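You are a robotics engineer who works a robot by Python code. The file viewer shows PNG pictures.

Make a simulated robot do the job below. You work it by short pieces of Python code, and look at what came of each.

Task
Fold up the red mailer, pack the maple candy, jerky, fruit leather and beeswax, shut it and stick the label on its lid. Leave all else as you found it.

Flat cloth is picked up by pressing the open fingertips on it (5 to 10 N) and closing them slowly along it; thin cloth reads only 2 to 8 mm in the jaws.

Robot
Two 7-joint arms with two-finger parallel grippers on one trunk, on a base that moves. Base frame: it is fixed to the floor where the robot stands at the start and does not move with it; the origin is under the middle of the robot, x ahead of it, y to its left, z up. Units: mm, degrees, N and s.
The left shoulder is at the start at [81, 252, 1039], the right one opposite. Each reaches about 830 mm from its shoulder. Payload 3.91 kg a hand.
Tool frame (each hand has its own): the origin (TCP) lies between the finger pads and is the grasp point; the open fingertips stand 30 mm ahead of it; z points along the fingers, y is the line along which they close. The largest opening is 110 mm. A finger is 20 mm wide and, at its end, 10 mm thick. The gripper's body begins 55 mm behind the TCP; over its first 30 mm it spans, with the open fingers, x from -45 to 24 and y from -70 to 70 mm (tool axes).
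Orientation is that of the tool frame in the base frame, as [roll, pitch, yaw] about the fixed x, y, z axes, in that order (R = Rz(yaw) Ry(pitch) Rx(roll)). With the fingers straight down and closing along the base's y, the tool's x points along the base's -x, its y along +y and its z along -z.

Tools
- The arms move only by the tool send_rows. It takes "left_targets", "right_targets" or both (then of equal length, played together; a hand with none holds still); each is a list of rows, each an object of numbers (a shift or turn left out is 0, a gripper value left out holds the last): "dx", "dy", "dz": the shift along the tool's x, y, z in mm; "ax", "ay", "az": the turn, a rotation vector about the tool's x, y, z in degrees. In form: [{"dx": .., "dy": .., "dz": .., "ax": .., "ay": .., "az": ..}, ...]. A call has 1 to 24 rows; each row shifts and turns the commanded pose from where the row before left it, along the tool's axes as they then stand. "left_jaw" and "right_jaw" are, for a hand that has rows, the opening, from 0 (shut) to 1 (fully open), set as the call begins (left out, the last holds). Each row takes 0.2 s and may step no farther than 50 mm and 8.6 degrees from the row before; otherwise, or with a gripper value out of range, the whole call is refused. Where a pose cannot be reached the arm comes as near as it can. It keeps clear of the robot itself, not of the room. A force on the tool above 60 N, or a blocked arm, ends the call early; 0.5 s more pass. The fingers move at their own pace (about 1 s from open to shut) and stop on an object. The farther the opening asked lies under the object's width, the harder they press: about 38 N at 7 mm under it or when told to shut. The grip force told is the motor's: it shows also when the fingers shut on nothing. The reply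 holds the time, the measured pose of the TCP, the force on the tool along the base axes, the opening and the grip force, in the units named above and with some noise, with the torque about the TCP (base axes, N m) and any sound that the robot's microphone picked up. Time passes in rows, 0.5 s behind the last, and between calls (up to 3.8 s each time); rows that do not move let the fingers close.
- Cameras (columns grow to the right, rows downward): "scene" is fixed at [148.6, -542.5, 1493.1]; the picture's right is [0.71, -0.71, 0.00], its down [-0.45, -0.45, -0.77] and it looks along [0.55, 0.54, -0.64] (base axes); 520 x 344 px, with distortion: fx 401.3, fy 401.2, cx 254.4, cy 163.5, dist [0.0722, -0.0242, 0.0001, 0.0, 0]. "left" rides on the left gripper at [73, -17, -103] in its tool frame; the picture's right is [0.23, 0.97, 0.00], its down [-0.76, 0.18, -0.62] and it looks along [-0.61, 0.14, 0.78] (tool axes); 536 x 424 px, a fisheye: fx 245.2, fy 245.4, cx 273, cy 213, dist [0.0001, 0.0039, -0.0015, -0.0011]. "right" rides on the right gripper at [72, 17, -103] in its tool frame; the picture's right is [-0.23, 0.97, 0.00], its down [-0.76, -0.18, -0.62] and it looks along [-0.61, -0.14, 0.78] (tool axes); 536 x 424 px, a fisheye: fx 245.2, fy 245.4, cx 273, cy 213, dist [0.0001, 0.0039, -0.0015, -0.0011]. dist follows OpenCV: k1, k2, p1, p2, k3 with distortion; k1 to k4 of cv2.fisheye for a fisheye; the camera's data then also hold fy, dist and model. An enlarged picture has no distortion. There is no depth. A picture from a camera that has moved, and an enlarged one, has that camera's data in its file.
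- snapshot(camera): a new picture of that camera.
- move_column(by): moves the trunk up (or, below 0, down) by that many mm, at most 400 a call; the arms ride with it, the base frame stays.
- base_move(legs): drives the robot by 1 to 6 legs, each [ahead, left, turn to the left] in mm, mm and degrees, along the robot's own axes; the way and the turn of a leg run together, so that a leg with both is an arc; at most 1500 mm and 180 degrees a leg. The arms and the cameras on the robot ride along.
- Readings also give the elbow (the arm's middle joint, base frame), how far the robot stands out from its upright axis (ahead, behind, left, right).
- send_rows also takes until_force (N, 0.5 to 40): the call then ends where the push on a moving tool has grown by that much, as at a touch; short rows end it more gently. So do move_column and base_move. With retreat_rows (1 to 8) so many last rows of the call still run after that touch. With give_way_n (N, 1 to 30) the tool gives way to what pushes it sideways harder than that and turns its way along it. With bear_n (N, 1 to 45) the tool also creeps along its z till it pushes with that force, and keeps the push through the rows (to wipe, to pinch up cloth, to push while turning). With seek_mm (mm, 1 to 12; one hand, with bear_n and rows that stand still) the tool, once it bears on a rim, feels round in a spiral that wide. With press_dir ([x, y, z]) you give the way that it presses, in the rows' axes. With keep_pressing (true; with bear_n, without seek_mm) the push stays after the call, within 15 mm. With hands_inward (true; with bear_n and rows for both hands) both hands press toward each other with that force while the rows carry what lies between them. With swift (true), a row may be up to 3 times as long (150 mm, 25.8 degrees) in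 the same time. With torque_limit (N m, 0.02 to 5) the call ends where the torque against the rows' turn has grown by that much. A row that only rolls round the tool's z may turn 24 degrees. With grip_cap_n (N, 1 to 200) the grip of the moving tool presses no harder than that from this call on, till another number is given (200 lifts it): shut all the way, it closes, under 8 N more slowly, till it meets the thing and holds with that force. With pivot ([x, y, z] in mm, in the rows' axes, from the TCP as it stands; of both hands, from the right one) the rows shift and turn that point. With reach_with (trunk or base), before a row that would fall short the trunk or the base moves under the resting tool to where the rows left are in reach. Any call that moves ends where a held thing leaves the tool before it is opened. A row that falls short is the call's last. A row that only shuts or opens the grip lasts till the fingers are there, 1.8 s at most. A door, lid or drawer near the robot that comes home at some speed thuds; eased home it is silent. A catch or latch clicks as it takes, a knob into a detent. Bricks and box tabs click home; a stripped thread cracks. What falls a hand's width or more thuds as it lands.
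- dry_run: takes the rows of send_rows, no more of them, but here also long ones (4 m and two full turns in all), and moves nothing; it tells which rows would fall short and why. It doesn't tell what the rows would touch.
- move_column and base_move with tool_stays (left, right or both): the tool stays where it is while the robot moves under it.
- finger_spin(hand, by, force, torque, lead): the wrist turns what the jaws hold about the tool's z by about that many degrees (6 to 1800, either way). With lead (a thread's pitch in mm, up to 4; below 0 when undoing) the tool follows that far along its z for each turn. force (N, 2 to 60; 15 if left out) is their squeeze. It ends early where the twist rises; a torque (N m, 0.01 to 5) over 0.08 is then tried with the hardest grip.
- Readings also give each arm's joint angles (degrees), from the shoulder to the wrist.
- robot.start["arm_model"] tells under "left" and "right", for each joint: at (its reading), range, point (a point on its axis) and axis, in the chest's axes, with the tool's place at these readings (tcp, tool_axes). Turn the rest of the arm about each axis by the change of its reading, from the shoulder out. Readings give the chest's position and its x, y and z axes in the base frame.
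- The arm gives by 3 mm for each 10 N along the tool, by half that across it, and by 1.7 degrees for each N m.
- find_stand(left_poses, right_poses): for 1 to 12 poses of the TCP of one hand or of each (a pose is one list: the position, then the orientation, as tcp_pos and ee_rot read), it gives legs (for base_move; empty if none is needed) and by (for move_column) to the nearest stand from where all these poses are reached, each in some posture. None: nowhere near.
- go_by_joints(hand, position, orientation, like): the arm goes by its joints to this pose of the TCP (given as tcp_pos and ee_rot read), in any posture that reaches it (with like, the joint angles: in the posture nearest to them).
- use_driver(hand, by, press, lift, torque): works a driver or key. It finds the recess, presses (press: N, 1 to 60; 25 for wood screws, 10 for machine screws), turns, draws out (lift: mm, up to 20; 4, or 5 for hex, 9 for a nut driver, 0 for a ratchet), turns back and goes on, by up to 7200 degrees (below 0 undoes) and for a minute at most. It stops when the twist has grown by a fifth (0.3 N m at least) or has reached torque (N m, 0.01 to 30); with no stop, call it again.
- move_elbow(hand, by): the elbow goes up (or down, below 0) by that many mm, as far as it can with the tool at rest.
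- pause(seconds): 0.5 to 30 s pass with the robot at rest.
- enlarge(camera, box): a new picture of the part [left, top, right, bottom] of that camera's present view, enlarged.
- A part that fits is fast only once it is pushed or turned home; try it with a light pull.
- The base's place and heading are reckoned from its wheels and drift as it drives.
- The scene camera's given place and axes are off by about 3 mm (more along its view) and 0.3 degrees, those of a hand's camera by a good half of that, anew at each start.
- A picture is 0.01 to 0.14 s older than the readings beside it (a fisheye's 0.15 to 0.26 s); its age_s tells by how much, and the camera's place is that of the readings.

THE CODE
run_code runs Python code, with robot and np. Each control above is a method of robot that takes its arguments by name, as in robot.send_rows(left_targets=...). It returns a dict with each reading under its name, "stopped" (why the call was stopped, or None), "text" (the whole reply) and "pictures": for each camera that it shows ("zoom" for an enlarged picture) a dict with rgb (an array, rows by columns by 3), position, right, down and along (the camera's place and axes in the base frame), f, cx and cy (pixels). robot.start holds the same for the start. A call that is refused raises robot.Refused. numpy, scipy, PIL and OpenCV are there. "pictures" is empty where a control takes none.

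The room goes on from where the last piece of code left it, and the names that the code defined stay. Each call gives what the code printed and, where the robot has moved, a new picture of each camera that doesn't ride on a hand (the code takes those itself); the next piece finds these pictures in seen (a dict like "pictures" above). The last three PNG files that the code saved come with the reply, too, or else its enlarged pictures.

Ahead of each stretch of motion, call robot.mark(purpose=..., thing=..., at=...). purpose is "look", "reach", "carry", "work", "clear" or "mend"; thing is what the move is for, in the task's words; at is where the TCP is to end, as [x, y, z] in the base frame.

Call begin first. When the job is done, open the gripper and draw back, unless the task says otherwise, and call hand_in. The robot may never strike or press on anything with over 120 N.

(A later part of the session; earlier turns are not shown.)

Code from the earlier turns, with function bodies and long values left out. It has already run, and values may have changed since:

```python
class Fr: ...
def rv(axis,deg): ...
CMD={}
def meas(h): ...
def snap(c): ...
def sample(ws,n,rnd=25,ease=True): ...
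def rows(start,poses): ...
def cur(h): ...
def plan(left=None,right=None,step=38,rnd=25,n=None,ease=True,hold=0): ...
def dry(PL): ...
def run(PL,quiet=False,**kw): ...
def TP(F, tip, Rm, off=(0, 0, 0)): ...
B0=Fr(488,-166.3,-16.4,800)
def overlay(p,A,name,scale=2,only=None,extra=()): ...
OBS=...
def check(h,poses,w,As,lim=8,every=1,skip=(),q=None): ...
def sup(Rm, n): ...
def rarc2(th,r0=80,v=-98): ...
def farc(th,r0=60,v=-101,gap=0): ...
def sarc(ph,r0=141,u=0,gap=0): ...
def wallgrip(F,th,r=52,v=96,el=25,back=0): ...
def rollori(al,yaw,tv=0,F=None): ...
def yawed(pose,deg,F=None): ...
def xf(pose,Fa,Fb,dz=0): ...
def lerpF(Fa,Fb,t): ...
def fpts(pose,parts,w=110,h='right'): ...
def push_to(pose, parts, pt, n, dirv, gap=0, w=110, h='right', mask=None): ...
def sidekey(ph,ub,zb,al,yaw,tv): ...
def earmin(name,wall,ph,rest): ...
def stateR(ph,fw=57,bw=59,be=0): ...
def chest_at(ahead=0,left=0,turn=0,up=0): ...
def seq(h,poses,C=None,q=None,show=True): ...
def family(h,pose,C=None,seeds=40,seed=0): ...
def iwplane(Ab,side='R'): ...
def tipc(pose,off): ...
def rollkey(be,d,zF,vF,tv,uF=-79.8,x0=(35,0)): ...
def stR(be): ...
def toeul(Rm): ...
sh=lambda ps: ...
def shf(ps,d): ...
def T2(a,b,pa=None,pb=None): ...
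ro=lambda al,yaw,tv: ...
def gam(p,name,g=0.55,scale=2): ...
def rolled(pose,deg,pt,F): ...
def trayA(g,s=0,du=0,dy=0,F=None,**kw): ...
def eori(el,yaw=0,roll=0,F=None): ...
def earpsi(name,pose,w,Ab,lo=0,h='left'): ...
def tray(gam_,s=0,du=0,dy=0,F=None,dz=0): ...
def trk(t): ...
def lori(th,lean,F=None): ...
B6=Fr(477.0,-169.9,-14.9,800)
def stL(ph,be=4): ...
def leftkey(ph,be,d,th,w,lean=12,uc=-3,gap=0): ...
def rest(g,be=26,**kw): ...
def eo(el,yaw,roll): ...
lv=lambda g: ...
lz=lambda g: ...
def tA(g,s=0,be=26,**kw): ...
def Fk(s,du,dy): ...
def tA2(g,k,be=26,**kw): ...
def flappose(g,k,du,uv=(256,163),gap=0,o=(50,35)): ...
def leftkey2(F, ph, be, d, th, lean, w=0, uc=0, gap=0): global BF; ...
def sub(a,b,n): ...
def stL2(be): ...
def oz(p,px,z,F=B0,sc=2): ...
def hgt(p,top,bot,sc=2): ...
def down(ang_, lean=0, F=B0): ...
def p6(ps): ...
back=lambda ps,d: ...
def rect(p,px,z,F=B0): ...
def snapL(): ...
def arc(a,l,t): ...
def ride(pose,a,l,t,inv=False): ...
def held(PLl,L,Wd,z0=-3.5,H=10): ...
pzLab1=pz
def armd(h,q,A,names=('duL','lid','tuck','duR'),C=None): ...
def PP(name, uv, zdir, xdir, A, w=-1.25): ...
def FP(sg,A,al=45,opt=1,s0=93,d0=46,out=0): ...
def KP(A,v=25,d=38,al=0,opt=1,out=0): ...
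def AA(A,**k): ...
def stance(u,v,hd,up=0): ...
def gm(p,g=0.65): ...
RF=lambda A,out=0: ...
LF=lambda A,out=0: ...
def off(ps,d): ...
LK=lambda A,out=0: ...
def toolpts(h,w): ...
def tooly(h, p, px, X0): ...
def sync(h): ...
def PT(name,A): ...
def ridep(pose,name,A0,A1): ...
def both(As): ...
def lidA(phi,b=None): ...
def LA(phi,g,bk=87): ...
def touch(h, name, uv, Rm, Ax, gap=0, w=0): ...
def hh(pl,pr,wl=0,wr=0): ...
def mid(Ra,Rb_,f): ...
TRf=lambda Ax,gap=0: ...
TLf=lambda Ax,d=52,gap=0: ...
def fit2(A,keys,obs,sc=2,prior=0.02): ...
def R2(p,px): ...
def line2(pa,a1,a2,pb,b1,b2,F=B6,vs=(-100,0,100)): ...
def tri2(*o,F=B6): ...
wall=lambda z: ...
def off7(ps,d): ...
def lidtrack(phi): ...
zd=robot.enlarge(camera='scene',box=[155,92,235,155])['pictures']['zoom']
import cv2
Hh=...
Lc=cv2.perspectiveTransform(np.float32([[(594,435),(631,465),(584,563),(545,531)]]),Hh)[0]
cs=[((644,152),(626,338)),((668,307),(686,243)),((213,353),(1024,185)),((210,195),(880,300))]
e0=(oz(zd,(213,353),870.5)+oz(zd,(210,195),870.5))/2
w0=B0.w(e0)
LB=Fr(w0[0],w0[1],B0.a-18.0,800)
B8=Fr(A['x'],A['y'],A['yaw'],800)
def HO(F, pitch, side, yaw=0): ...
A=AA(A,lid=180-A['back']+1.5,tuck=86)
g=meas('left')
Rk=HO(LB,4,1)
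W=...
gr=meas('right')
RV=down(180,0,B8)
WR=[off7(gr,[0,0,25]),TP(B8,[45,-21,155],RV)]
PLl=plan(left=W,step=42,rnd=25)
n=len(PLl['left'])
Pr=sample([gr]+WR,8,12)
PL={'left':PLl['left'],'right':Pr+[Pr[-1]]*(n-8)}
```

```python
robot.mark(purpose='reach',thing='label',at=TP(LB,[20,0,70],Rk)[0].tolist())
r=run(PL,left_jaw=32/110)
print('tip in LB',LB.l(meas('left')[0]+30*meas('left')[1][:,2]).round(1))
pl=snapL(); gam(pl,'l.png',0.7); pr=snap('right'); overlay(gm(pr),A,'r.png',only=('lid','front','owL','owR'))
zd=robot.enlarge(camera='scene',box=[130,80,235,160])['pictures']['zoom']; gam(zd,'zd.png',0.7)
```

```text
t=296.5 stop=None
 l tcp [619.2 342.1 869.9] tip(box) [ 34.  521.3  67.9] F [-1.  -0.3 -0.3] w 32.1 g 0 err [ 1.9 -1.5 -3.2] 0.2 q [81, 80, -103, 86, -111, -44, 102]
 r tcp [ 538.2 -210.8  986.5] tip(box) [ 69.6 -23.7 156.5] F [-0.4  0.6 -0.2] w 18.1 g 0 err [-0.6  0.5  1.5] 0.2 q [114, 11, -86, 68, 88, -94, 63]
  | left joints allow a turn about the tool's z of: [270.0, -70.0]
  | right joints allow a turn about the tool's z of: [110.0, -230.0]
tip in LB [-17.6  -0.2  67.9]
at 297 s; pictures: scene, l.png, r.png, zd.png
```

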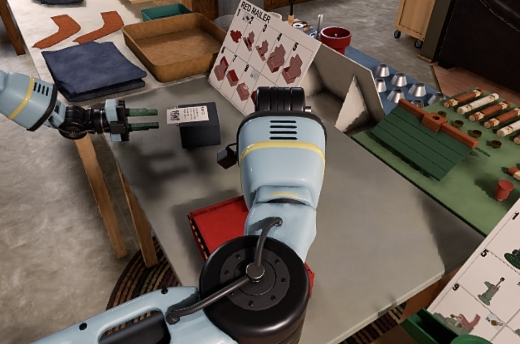

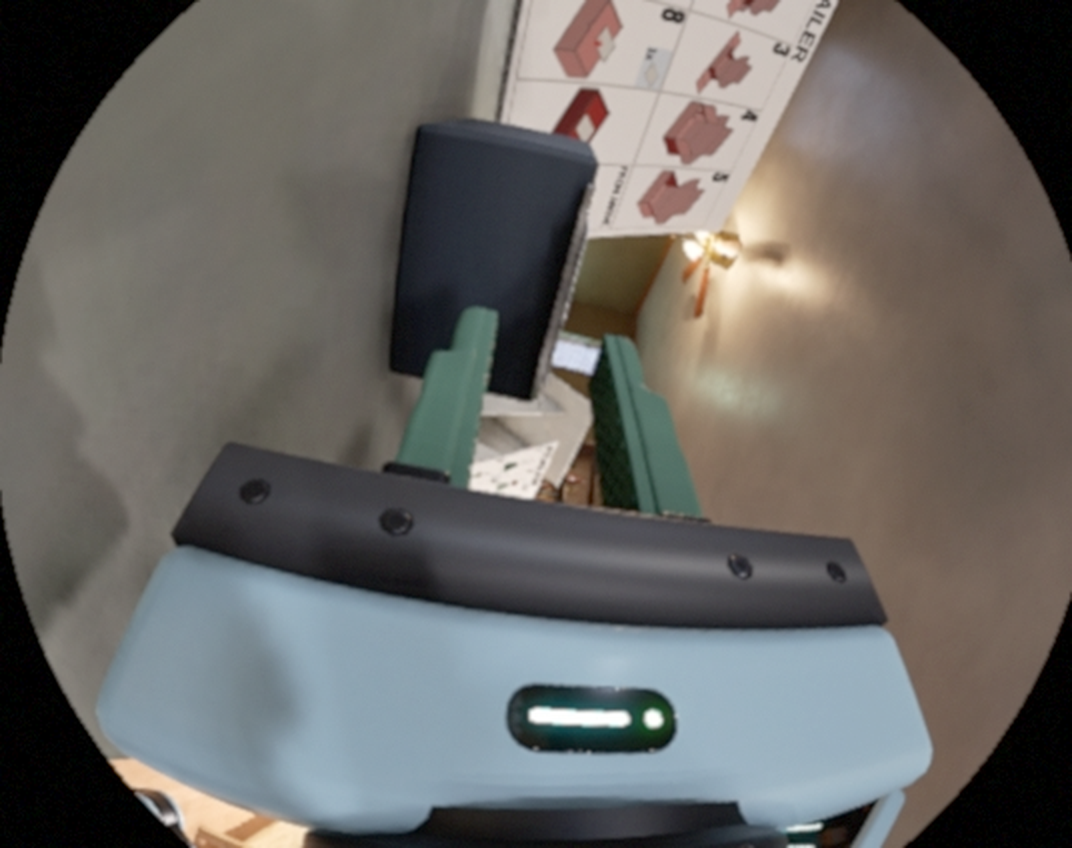

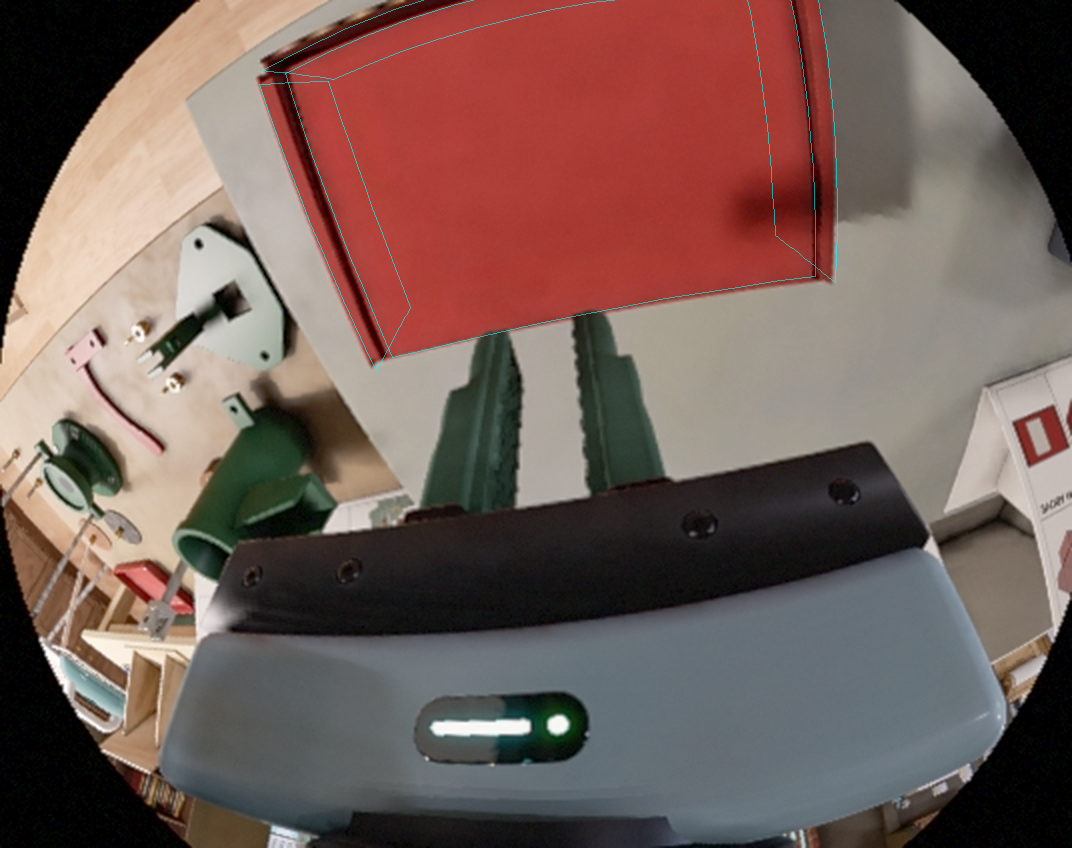

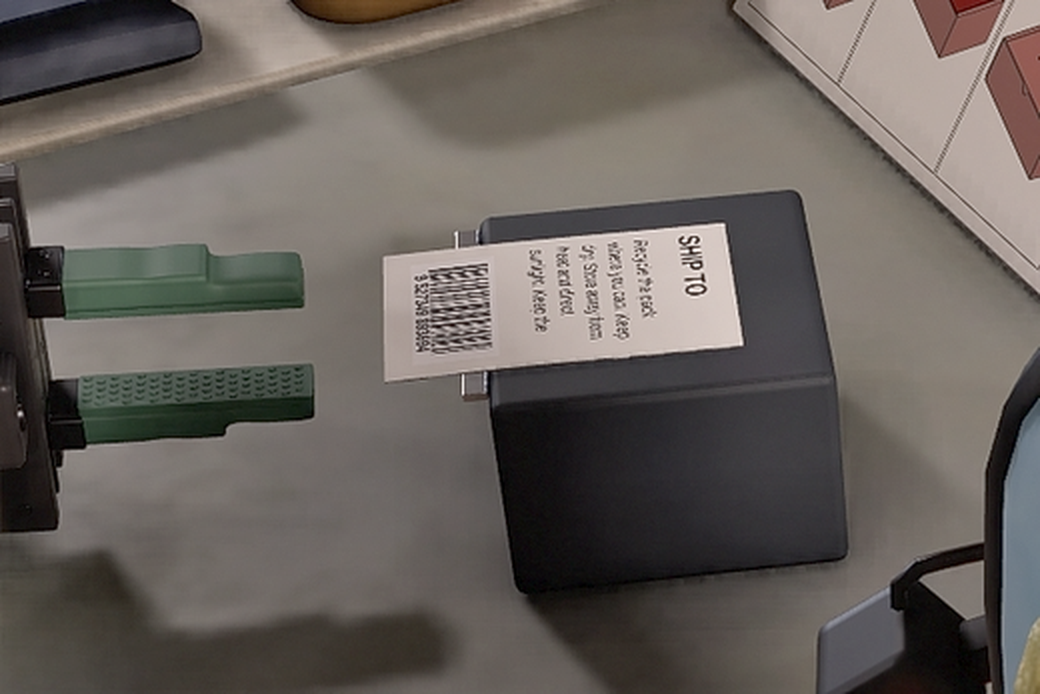

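```python
zl=robot.enlarge(camera='left',box=[230,60,330,215])['pictures']['zoom']
LC=[LB.w([u,v,70.5]) for u,v in((0,38),(0,-38),(115,-38),(115,38))]
overlay(gm(zl),A,'zl.png',only=('base',),extra=toolpts('left',32.1)+LC)
overlay(gm(zd),A,'zd.png',only=('base',),extra=toolpts('left',32.1)+LC)
```

```text
at 297 s; pictures: zl.png, zd.png
```

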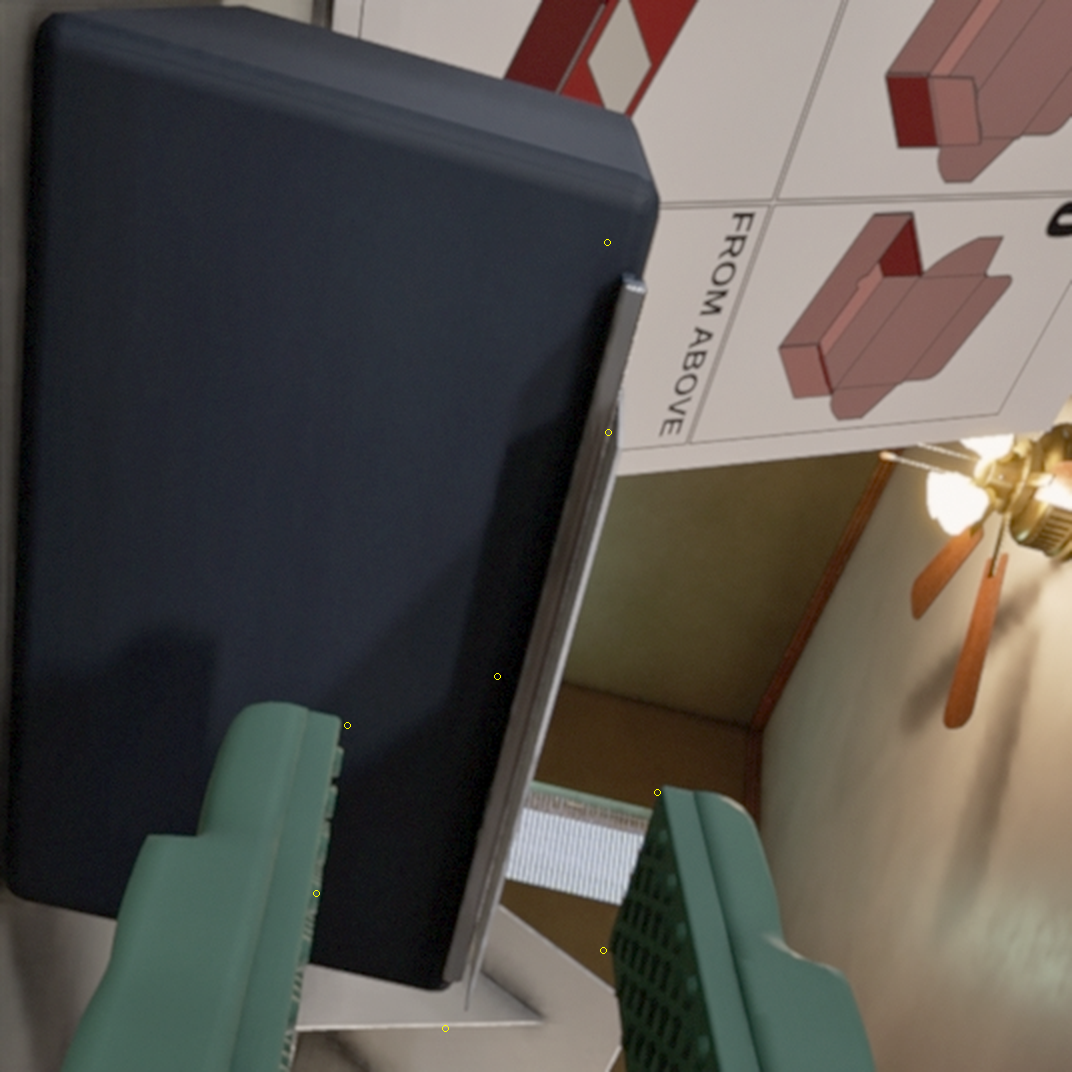

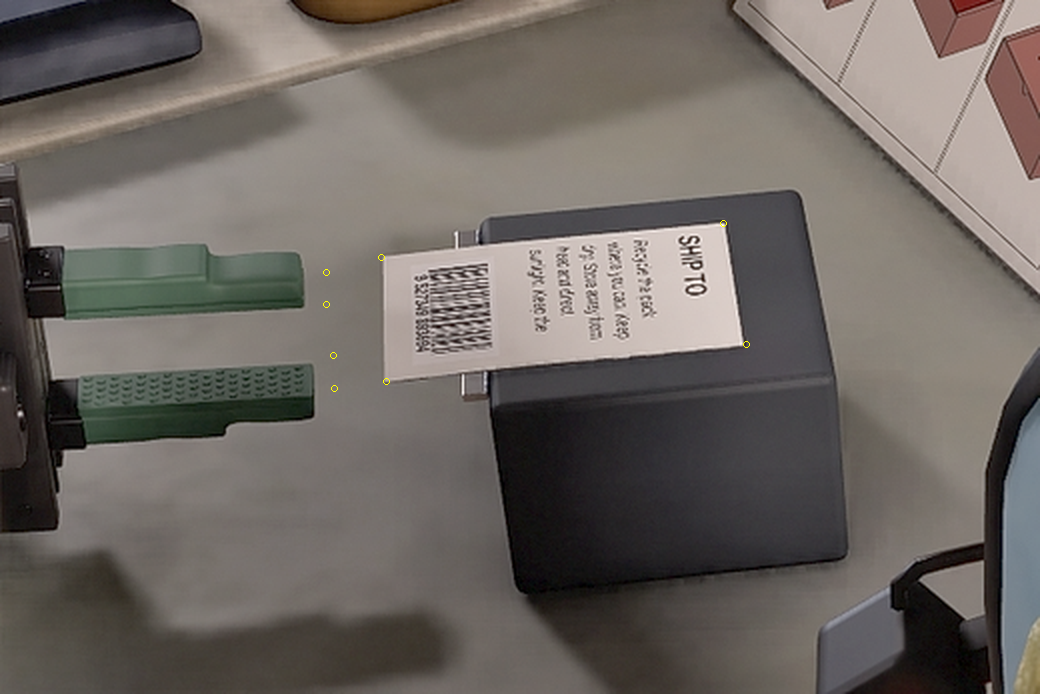

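```python
CMD['left']=None
GLb=TP(LB,[26,0,71.8],Rk)
r=run({'left':[TP(LB,[-6,0,71.5],Rk),TP(LB,[14,0,72.3],Rk),TP(LB,[23,0,72],Rk),GLb]},left_jaw=20/110,quiet=True)
print('tip in LB',LB.l(meas('left')[0]+30*meas('left')[1][:,2]).round(1),r['left_contact_force'])
zl=robot.enlarge(camera='left',box=[230,60,330,245])['pictures']['zoom']; gam(zl,'zl.png',0.7)
zd=robot.enlarge(camera='scene',box=[140,85,235,155])['pictures']['zoom']; gam(zd,'zd.png',0.7)
```

```text
tip in LB [24.5  0.5 73.8] [-1.1, 0.7, -0.6]
at 298 s; pictures: scene, zl.png, zd.png
```

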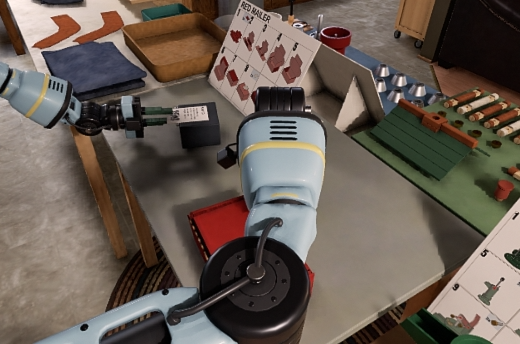

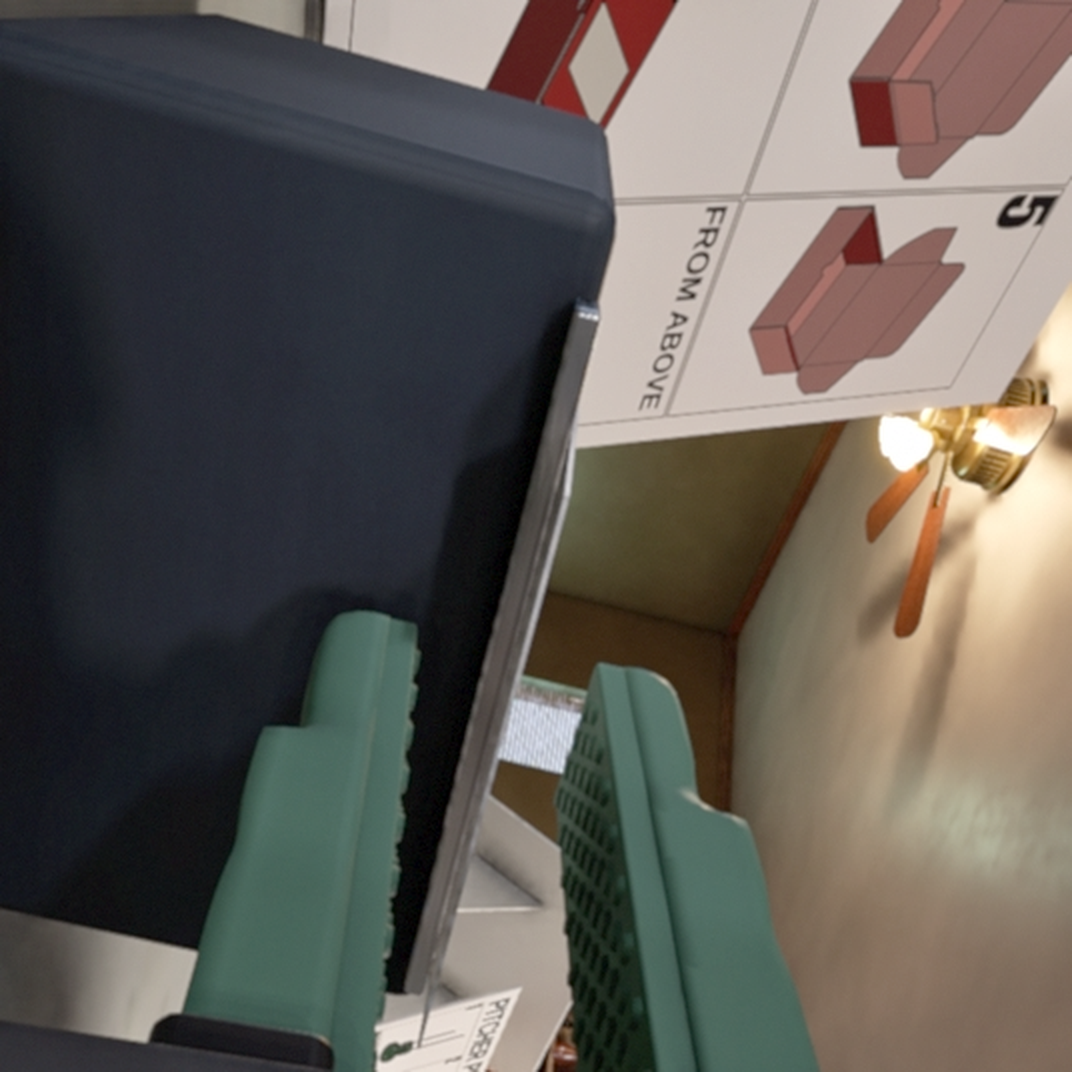

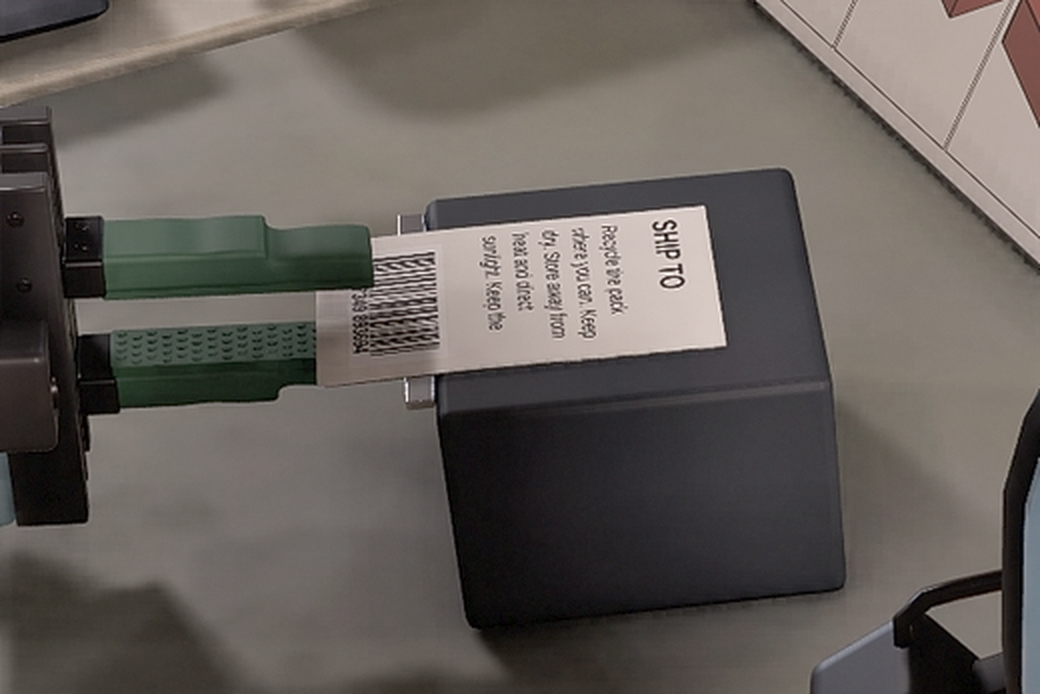

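```python
Gc=(GLb[0]+LB.R@np.array([0.5,0,-1.0]),GLb[1])
r=run({'left':[Gc]*3},left_jaw=0,grip_cap_n=22)
robot.mark(purpose='carry',thing='label',at=TP(B8,[-40,-21,100],HO(B8,11,1))[0].tolist())
def offL(ps,d): return (ps[0]+LB.R@np.array(d,float),ps[1])
Rk2=HO(LB,6,1); t0=LB.l(Gc[0]+30*Gc[1][:,2])
r=run({'left':[TP(LB,t0+[-1,0,4],HO(LB,5,1)),TP(LB,t0+[-3,0,11],HO(LB,6,1)),TP(LB,t0+[-6,0,20],Rk2),TP(LB,t0+[-10,0,30],HO(LB,5,1))]},until_force=8)
pl=snapL(); gam(pl,'l.png',0.7)
zd=robot.enlarge(camera='scene',box=[130,75,235,155])['pictures']['zoom']; gam(zd,'zd.png',0.7)
```

```text
t=298.8 stop=None
 l tcp [654.3 318.6 878.7] tip(box) [ 73.9 507.6  76.8] F [-1.3 -0.   6.4] w 0.2 g 23 err [-1.4  1.3  5.8] 0.4 q [88, 76, -107, 83, -109, -40, 102]
 r tcp [ 539.1 -211.   986.1] tip(box) [ 70.5 -23.7 156.1] F [-1.   0.2  0.4] w 18.1 g 0 err [0.3 0.3 1.1] 0.2 q [115, 11, -86, 68, 88, -94, 63]
  | left_mean force: [-0.18, -0.12, 1.91]
  | right_mean force: [-0.13, -0.04, 0.04]
  | left joints allow a turn about the tool's z of: [280.0, -70.0]
t=300.6 stop=None
 l tcp [646.4 321.6 906. ] tip(box) [ 65.5 508.6 103.2] F [0.3 0.8 0.1] w 0.2 g 23 err [-1.  -1.3  2.6] 0.3 q [91, 81, -105, 89, -111, -35, 104]
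 r tcp [ 538.4 -212.6  985.7] tip(box) [ 70.2 -25.4 155.7] F [0.  1.  0.1] w 18.1 g 0 err [-0.4 -1.3  0.7] 0.2 q [115, 11, -86, 68, 88, -94, 63]
  | left joints allow a turn about the tool's z of: [280.0, -70.0]
at 301 s; pictures: scene, l.png, zd.png
```

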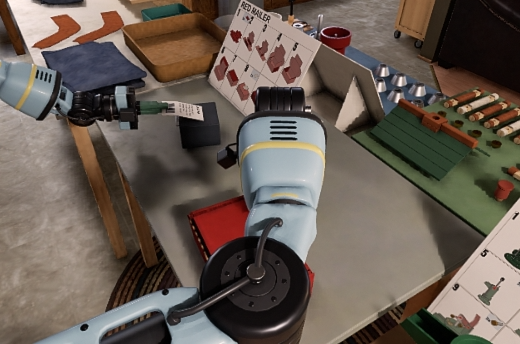

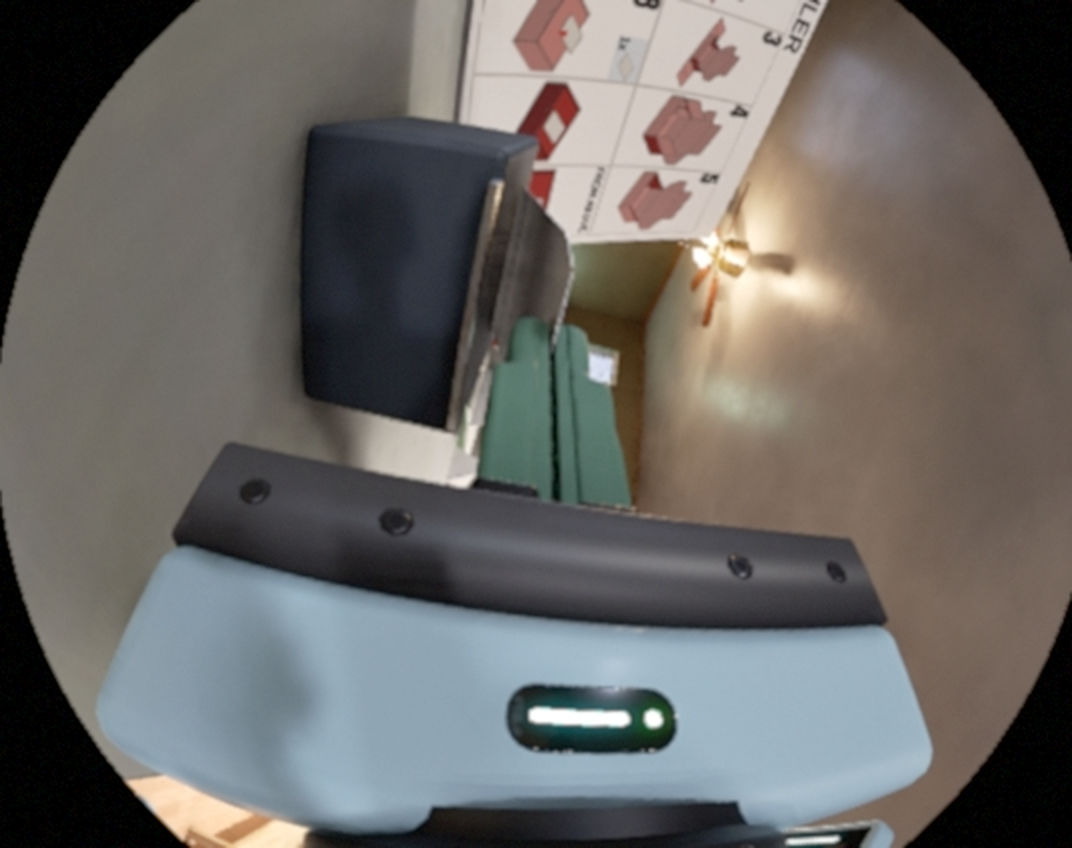

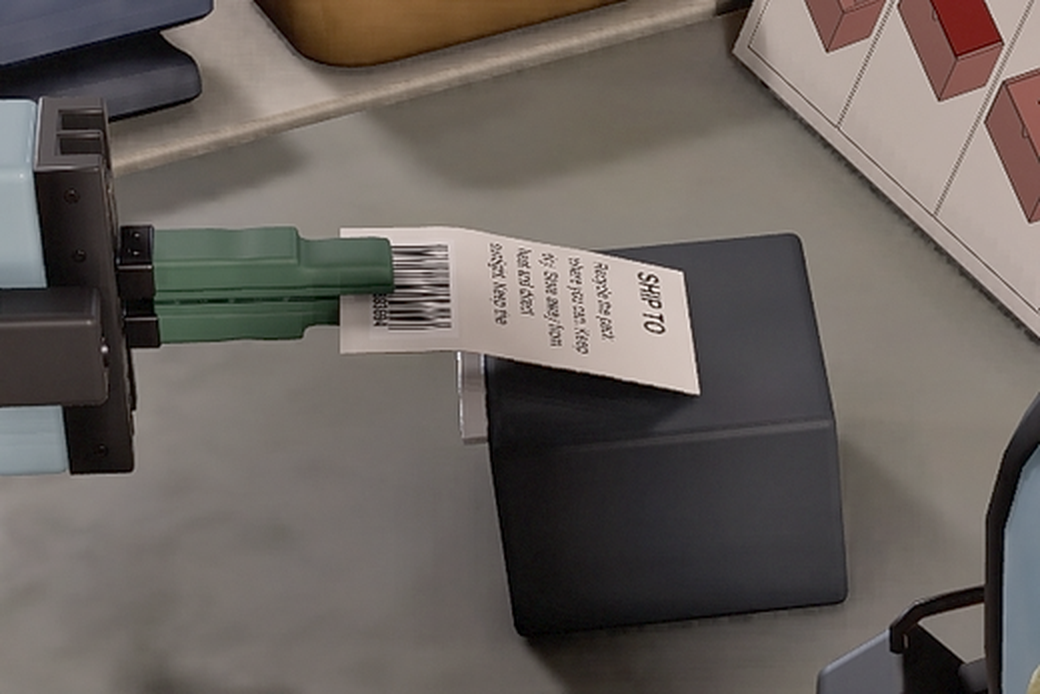

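```python
Rp=HO(B8,5,1)
W=[TP(LB,[8,-5,150],HO(LB,4,1)),TP(B6,[45,400,172],mid(Rk,Rp,.3)),TP(B6,[35,260,172],mid(Rk,Rp,.6))]
PL=plan(left=W,step=40,rnd=30); print(len(PL['left']))
Wn=[TP(B8,[-25,110,165],mid(Rk,Rp,.9)),TP(B8,[-40,-21,150],Rp)]
check('left',PL['left']+sample([W[-1]]+Wn,8,25),1,A,lim=14,every=2); r=dry({'left':PL['left']+sample([W[-1]]+Wn,8,25)})
if 'every row' in r['text']:
    r=run(PL)
    pl=snapL(); gam(pl,'l.png',0.7)
    zd=robot.enlarge(camera='scene',box=[130,70,260,180])['pictures']['zoom']; gam(zd,'zd.png',0.7)
```

```text
9
l 0 [ 62. 509. 123.] q [88, 84, -99, 92, -113, -32, 105]  
l 2 [ 51. 461. 160.] q [82, 88, -88, 107, -91, -26, 81]  
l 4 [ 44. 388. 171.] q [78, 85, -84, 120, -55, -31, 42]  
l 6 [ 39. 313. 172.] q [76, 76, -81, 128, -37, -44, 19]  
l 8 [ 35. 260. 172.] q [73, 67, -78, 131, -31, -54, 8]  
l 10 [ 25. 196. 169.] q [69, 54, -75, 133, -30, -67, -2]  
l 12 [ 12. 117. 165.] q [63, 36, -72, 130, -34, -77, -14]  
l 14 [ -3.  38. 156.] q [55, 18, -69, 123, -43, -80, -24]  
l 16 [-14. -17. 150.] q [49, 7, -67, 116, -50, -78, -29]  
dry 17 rows: every row is in reach
t=302.8 stop=None
 l tcp [550.   85.8 975.2] tip(box) [ 34.2 260.2 172.7] F [0.1 1.2 0.8] w 0.2 g 22 err [-0.7  0.5  0.8] 0.2 q [96, 67, -104, 132, -32, -59, 18]
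 r tcp [ 538.4 -212.4  985.8] tip(box) [ 70.2 -25.2 155.8] F [0.8 0.  0. ] w 18.1 g 0 err [-0.4 -1.1  0.8] 0.2 q [115, 11, -86, 69, 88, -94, 63]
  | left joints allow a turn about the tool's z of: [210.0, -290.0]
at 303 s; pictures: scene, l.png, zd.png
```

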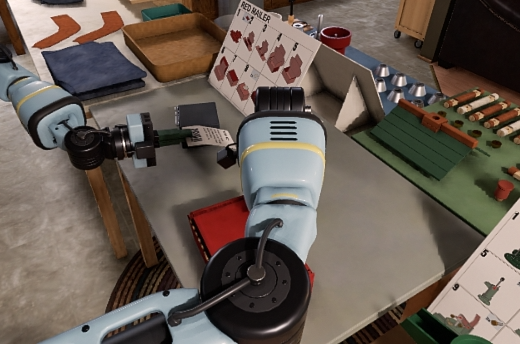

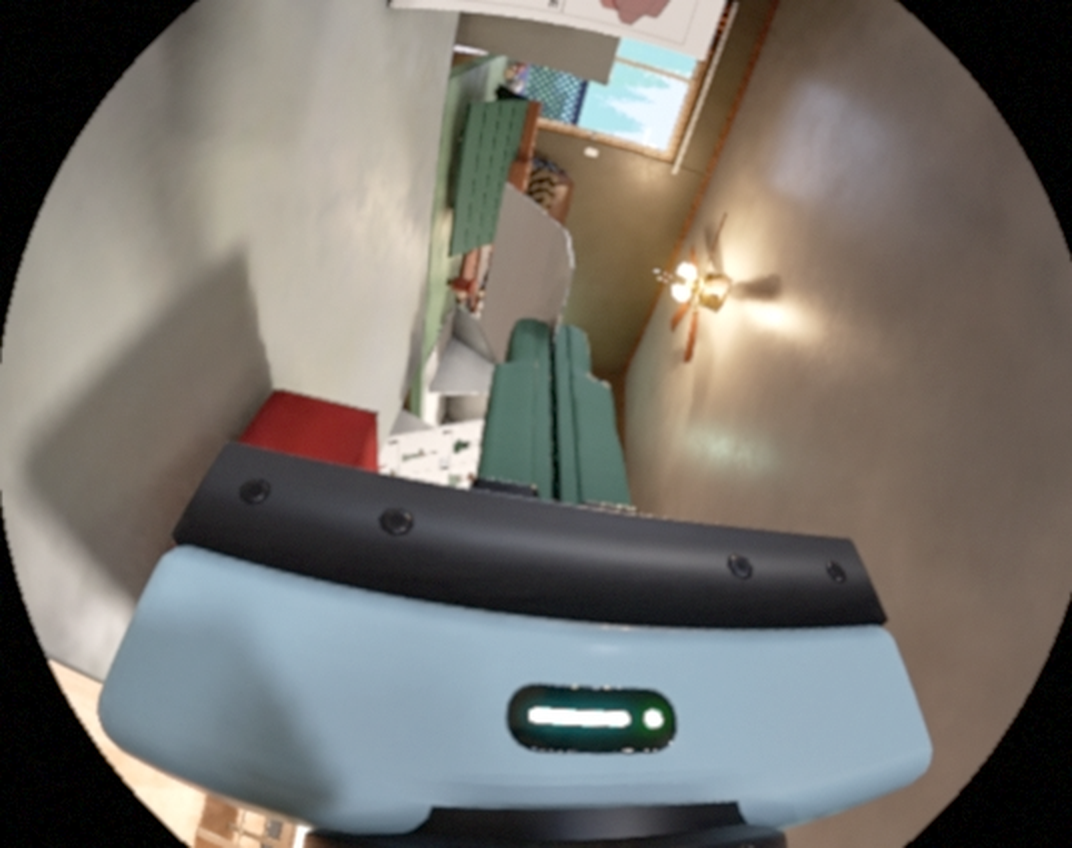

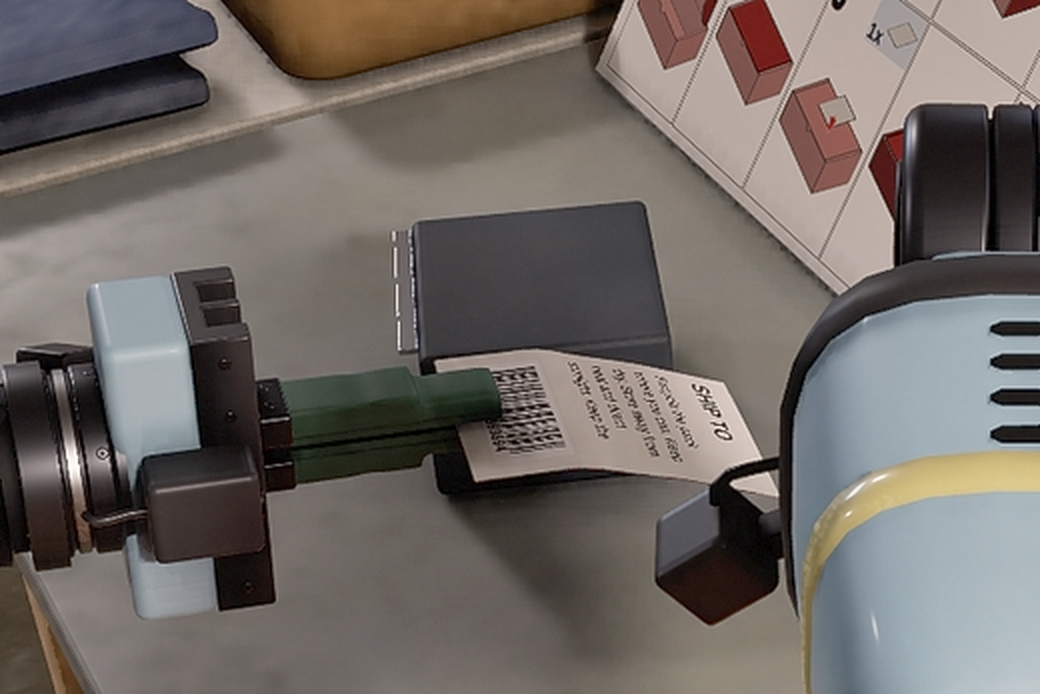

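```python
pp,Rm=meas('left')
def ontool(p,px,x):
    d=R2(p,px)@Rm; o=(p['position']-pp)@Rm; return (o+d*(x-o[0])/d[0]).round(1)
print('far L',ontool(pl,(505,183),38),'bend L',ontool(pl,(568,231),38),'far R',ontool(pl,(481,317),-38),'near L',ontool(pl,(557,330),38))
for a,b in (((505,183),(722,383)),((568,231),(541,349)),((481,317),(776,497))):
    X,e=tri2((pl,a),(zd,b),F=Fr(0,0,0,0)); print(((X-pp)@Rm).round(1),e)
print([ontool(zd,px,x) for px,x in (((436,360),38),((541,349),38),((722,383),38),((476,480),-38),((588,469),-38),((776,497),-38))])
print(((pl['position']-pp)@Rm).round(1), (B8.R.T@Rm).round(2))
zr=robot.enlarge(camera='right',box=[110,0,440,200])['pictures']['zoom']; gam(zr,'zr.png',0.7)
```

```text
far L [ 38.  -24.7  86.8] bend L [38.  -2.9 33.8] far R [-38.  -24.2 121.5] near L [ 38.   -8.1 -31.4]
[ 32.6 -25.5 116.5] [0.1, 0.1]
[34.5 -1.6 47. ] [0.2, 0.2]
[-37.3 -26.2 116.7] [2.7, 2.7]
[array([38. , -3.3,  8.9]), array([38. , -4. , 47.8]), array([ 38. , -29.2, 118.2]), array([-38. ,  -3.7,   7.4]), array([-38. ,  -5.4,  46.6]), array([-38. , -29.1, 116.2])]
[  73.2  -19.  -103.5] [[ 0.11  0.08  0.99]
 [ 0.99 -0.01 -0.11]
 [ 0.    1.   -0.08]]
at 303 s; pictures: zr.png
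```

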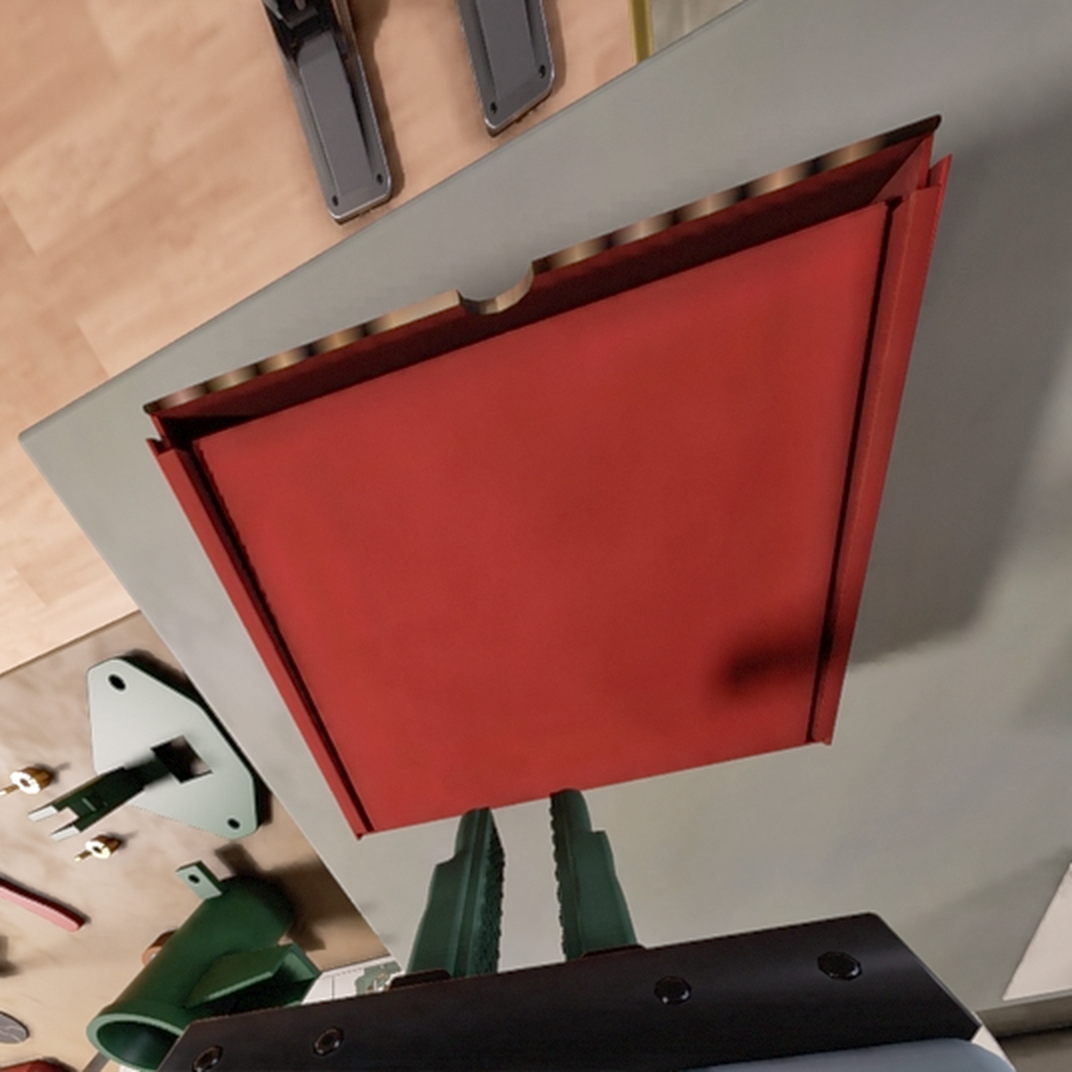

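```python
cs=np.array([oz(zr,px,z,B8) for px,z in (((196,440),879.5),((886,203),879.5),((812,741),882.5),((370,830),882.5))]); print(cs)
cc=cs.mean(0); dv=(cs[1]-cs[0]+cs[2]-cs[3]); yw=-np.degrees(np.arctan2(dv[0],dv[1])); w_=B8.w(cc)
B9=Fr(w_[0],w_[1],B8.a+yw,800); print(cc.round(1),round(yw,2))
ZL=82.5; VLb=-20.0
def labpose(p,hb,dz=0):
    a=np.arcsin(hb/75.); pr_=np.radians(p)
    return TP(B9,[57-75*np.cos(a)-21*np.cos(pr_),VLb+1.5,ZL+hb+21*np.sin(pr_)+dz],HO(B9,p,1))
H1=labpose(6,31.7,14); print(B9.l(H1[0]+30*H1[1][:,2]).round(1))
g=cur('left')
W=[TP(B9,[-22,120,165],mid(g[1],H1[1],.7)),labpose(6,31.7,34),H1]
PL=plan(left=W,step=38,rnd=25); print(len(PL['left']))
fin=[labpose(6,31.7),labpose(9,24),labpose(12,17),labpose(15,10.6)]
check('left',PL['left']+fin,1,A,lim=10,every=2); r=dry({'left':PL['left']+fin}); print([int(hh(a,meas('right'),1,18)) for a in PL['left']+fin])
if 'every row' in r['text']:
    r=run(PL)
    zr=robot.enlarge(camera='right',box=[110,0,440,200])['pictures']['zoom']; gam(zr,'zr.png',0.7)
    pl=snapL(); gam(pl,'l.png',0.7)
```

```text
[[ -77.5 -103.7   79.5]
 [ -74.4  106.2   79.5]
 [  72.9  107.8   82.5]
 [  69.4 -110.6   82.5]]
[-2.4 -0.1 81. ] -0.88
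[-31.9 -18.5 130.4]
9
l 0 [ 32. 238. 171.] q [90, 63, -98, 133, -31, -63, 13]  
l 2 [ 21. 165. 167.] q [79, 49, -87, 133, -29, -76, 0]  
l 4 [ 10.  91. 162.] q [69, 32, -79, 129, -33, -83, -12]  
l 6 [ -3.  18. 154.] q [59, 16, -73, 121, -41, -83, -23]  
l 8 [ -9. -15. 130.] q [51, 9, -69, 115, -48, -77, -25]  
l 10 [-12. -14. 110.] q [46, 8, -66, 114, -48, -75, -28]  
l 12 [-14. -14.  99.] q [44, 6, -63, 115, -43, -76, -33]  tip--lid 9
dry 13 rows: every row is in reach
[203, 170, 139, 111, 93, 73, 66, 68, 69, 74, 79, 83, 86]
t=304.9 stop=None
 l tcp [ 436.6 -170.9  937.9] tip(box) [ -9.1 -14.3 134.7] F [0.6 0.4 0.6] w 0.2 g 23 err [-0.4  0.3  4.4] 0.2 q [86, 12, -102, 115, -26, -101, 4]
 r tcp [ 538.5 -212.1  985.6] tip(box) [ 70.2 -24.9 155.6] F [-0.8  0.8  0.5] w 18.1 g 0 err [-0.3 -0.8  0.6] 0.2 q [115, 11, -86, 69, 88, -94, 63]
  | left joints allow a turn about the tool's z of: [160.0, -210.0]
at 305 s; pictures: scene, zr.png, l.png
```

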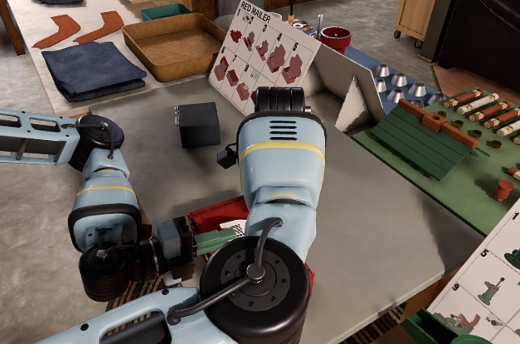

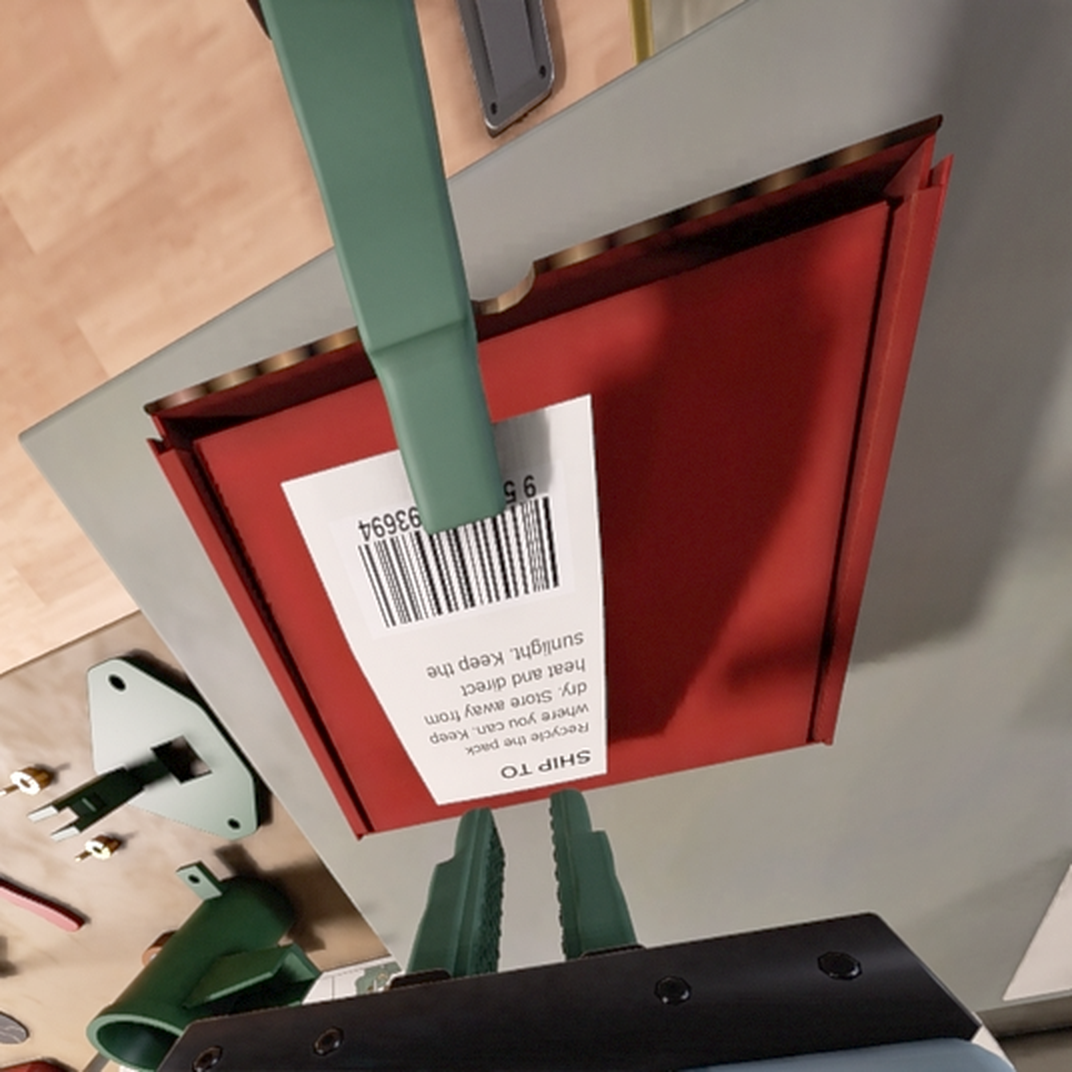

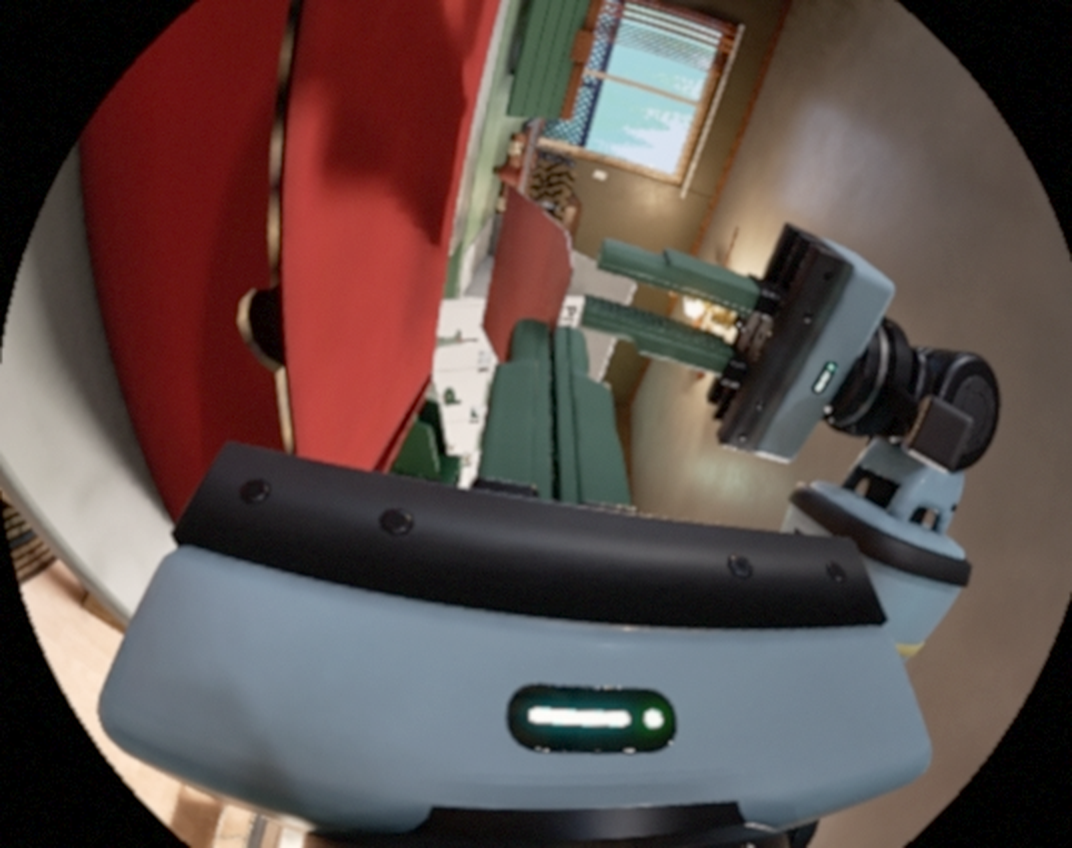

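```python
print('near',oz(zr,(281,483),936.6,B9),oz(zr,(592,395),936.6,B9))
for z in (898,901,904): print('far',oz(zr,(439,804),z,B9),oz(zr,(607,773),z,B9))
print(tri2((zr,(607,773)),(pl,(507,183)),F=B9),tri2((zr,(439,804)),(pl,(483,318)),F=B9))
print('tip',B9.l(meas('left')[0]+30*meas('left')[1][:,2]).round(1))
```

```text
near [-48.3 -59.8 136.6] [-46.6  17.8 136.6]
far [ 60.6 -62.2  98. ] [62.1 15.6 98. ]
far [ 59.2 -61.3 101. ] [ 60.8  15.3 101. ]
far [ 57.9 -60.4 104. ] [ 59.4  15.  104. ]
(array([61.3, 14.9, 99.4]), [0.6, 0.6]) (array([ 59.8, -58.9, 101.8]), [2.4, 2.4])
tip [-32.3 -18.4 134.7]
at 305 s; pictures: none, as the robot has not moved
```

```python
def labpose(p,hb,dz=0):
    a=np.arcsin(hb/75.); pr_=np.radians(p)
    return TP(B9,[53.7-75*np.cos(a)-21*np.cos(pr_),-18.4,ZL+hb+21*np.sin(pr_)+dz],HO(B9,p,1,1.1))
CMD['left']=None; CMD['right']=None
RV=down(180,0,B9)
Pl=[labpose(6,31.7,10),labpose(6,31.7,2),labpose(7,27),labpose(9.5,21),labpose(12.5,15),labpose(14.5,11.5),labpose(15,11)]
Pr=sample([cur('right'),TP(B9,[38,-21,100],RV)],7)
PL={'left':Pl,'right':Pr}; r=dry(PL); print([int(hh(a,b,1,18)) for a,b in zip(Pl,Pr)])
if 'every row' in r['text']:
    r=run(PL,until_force=6)
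    print('tip',B9.l(meas('left')[0]+30*meas('left')[1][:,2]).round(1))
    zr=robot.enlarge(camera='right',box=[90,0,460,240])['pictures']['zoom']; gam(zr,'zr.png',0.7)
    pl=snapL(); gam(pl,'l.png',0.7)
```

```text
dry 7 rows: every row is in reach
[71, 70, 69, 69, 68, 66, 65]
t=307.7 stop=None
 l tcp [ 428.8 -169.   904.4] tip(box) [-17.9 -14.   96.7] F [0.3 0.5 0. ] w 0.2 g 23 err [-0.5 -0.2 -2.3] 0.3 q [83, 12, -100, 114, -20, -100, 4]
 r tcp [ 530.1 -207.8  929.6] tip(box) [ 61.2 -23.   99.6] F [-0.4 -0.4  0.2] w 18.1 g 0 err [ 0.7  0.9 -0.4] 0.3 q [110, 12, -89, 72, 85, -88, 66]
  | left joints allow a turn about the tool's z of: [170.0, -220.0]
  | right joints allow a turn about the tool's z of: [120.0, -230.0]
tip [-41.1 -18.9  96.7]
at 308 s; pictures: scene, zr.png, l.png
```

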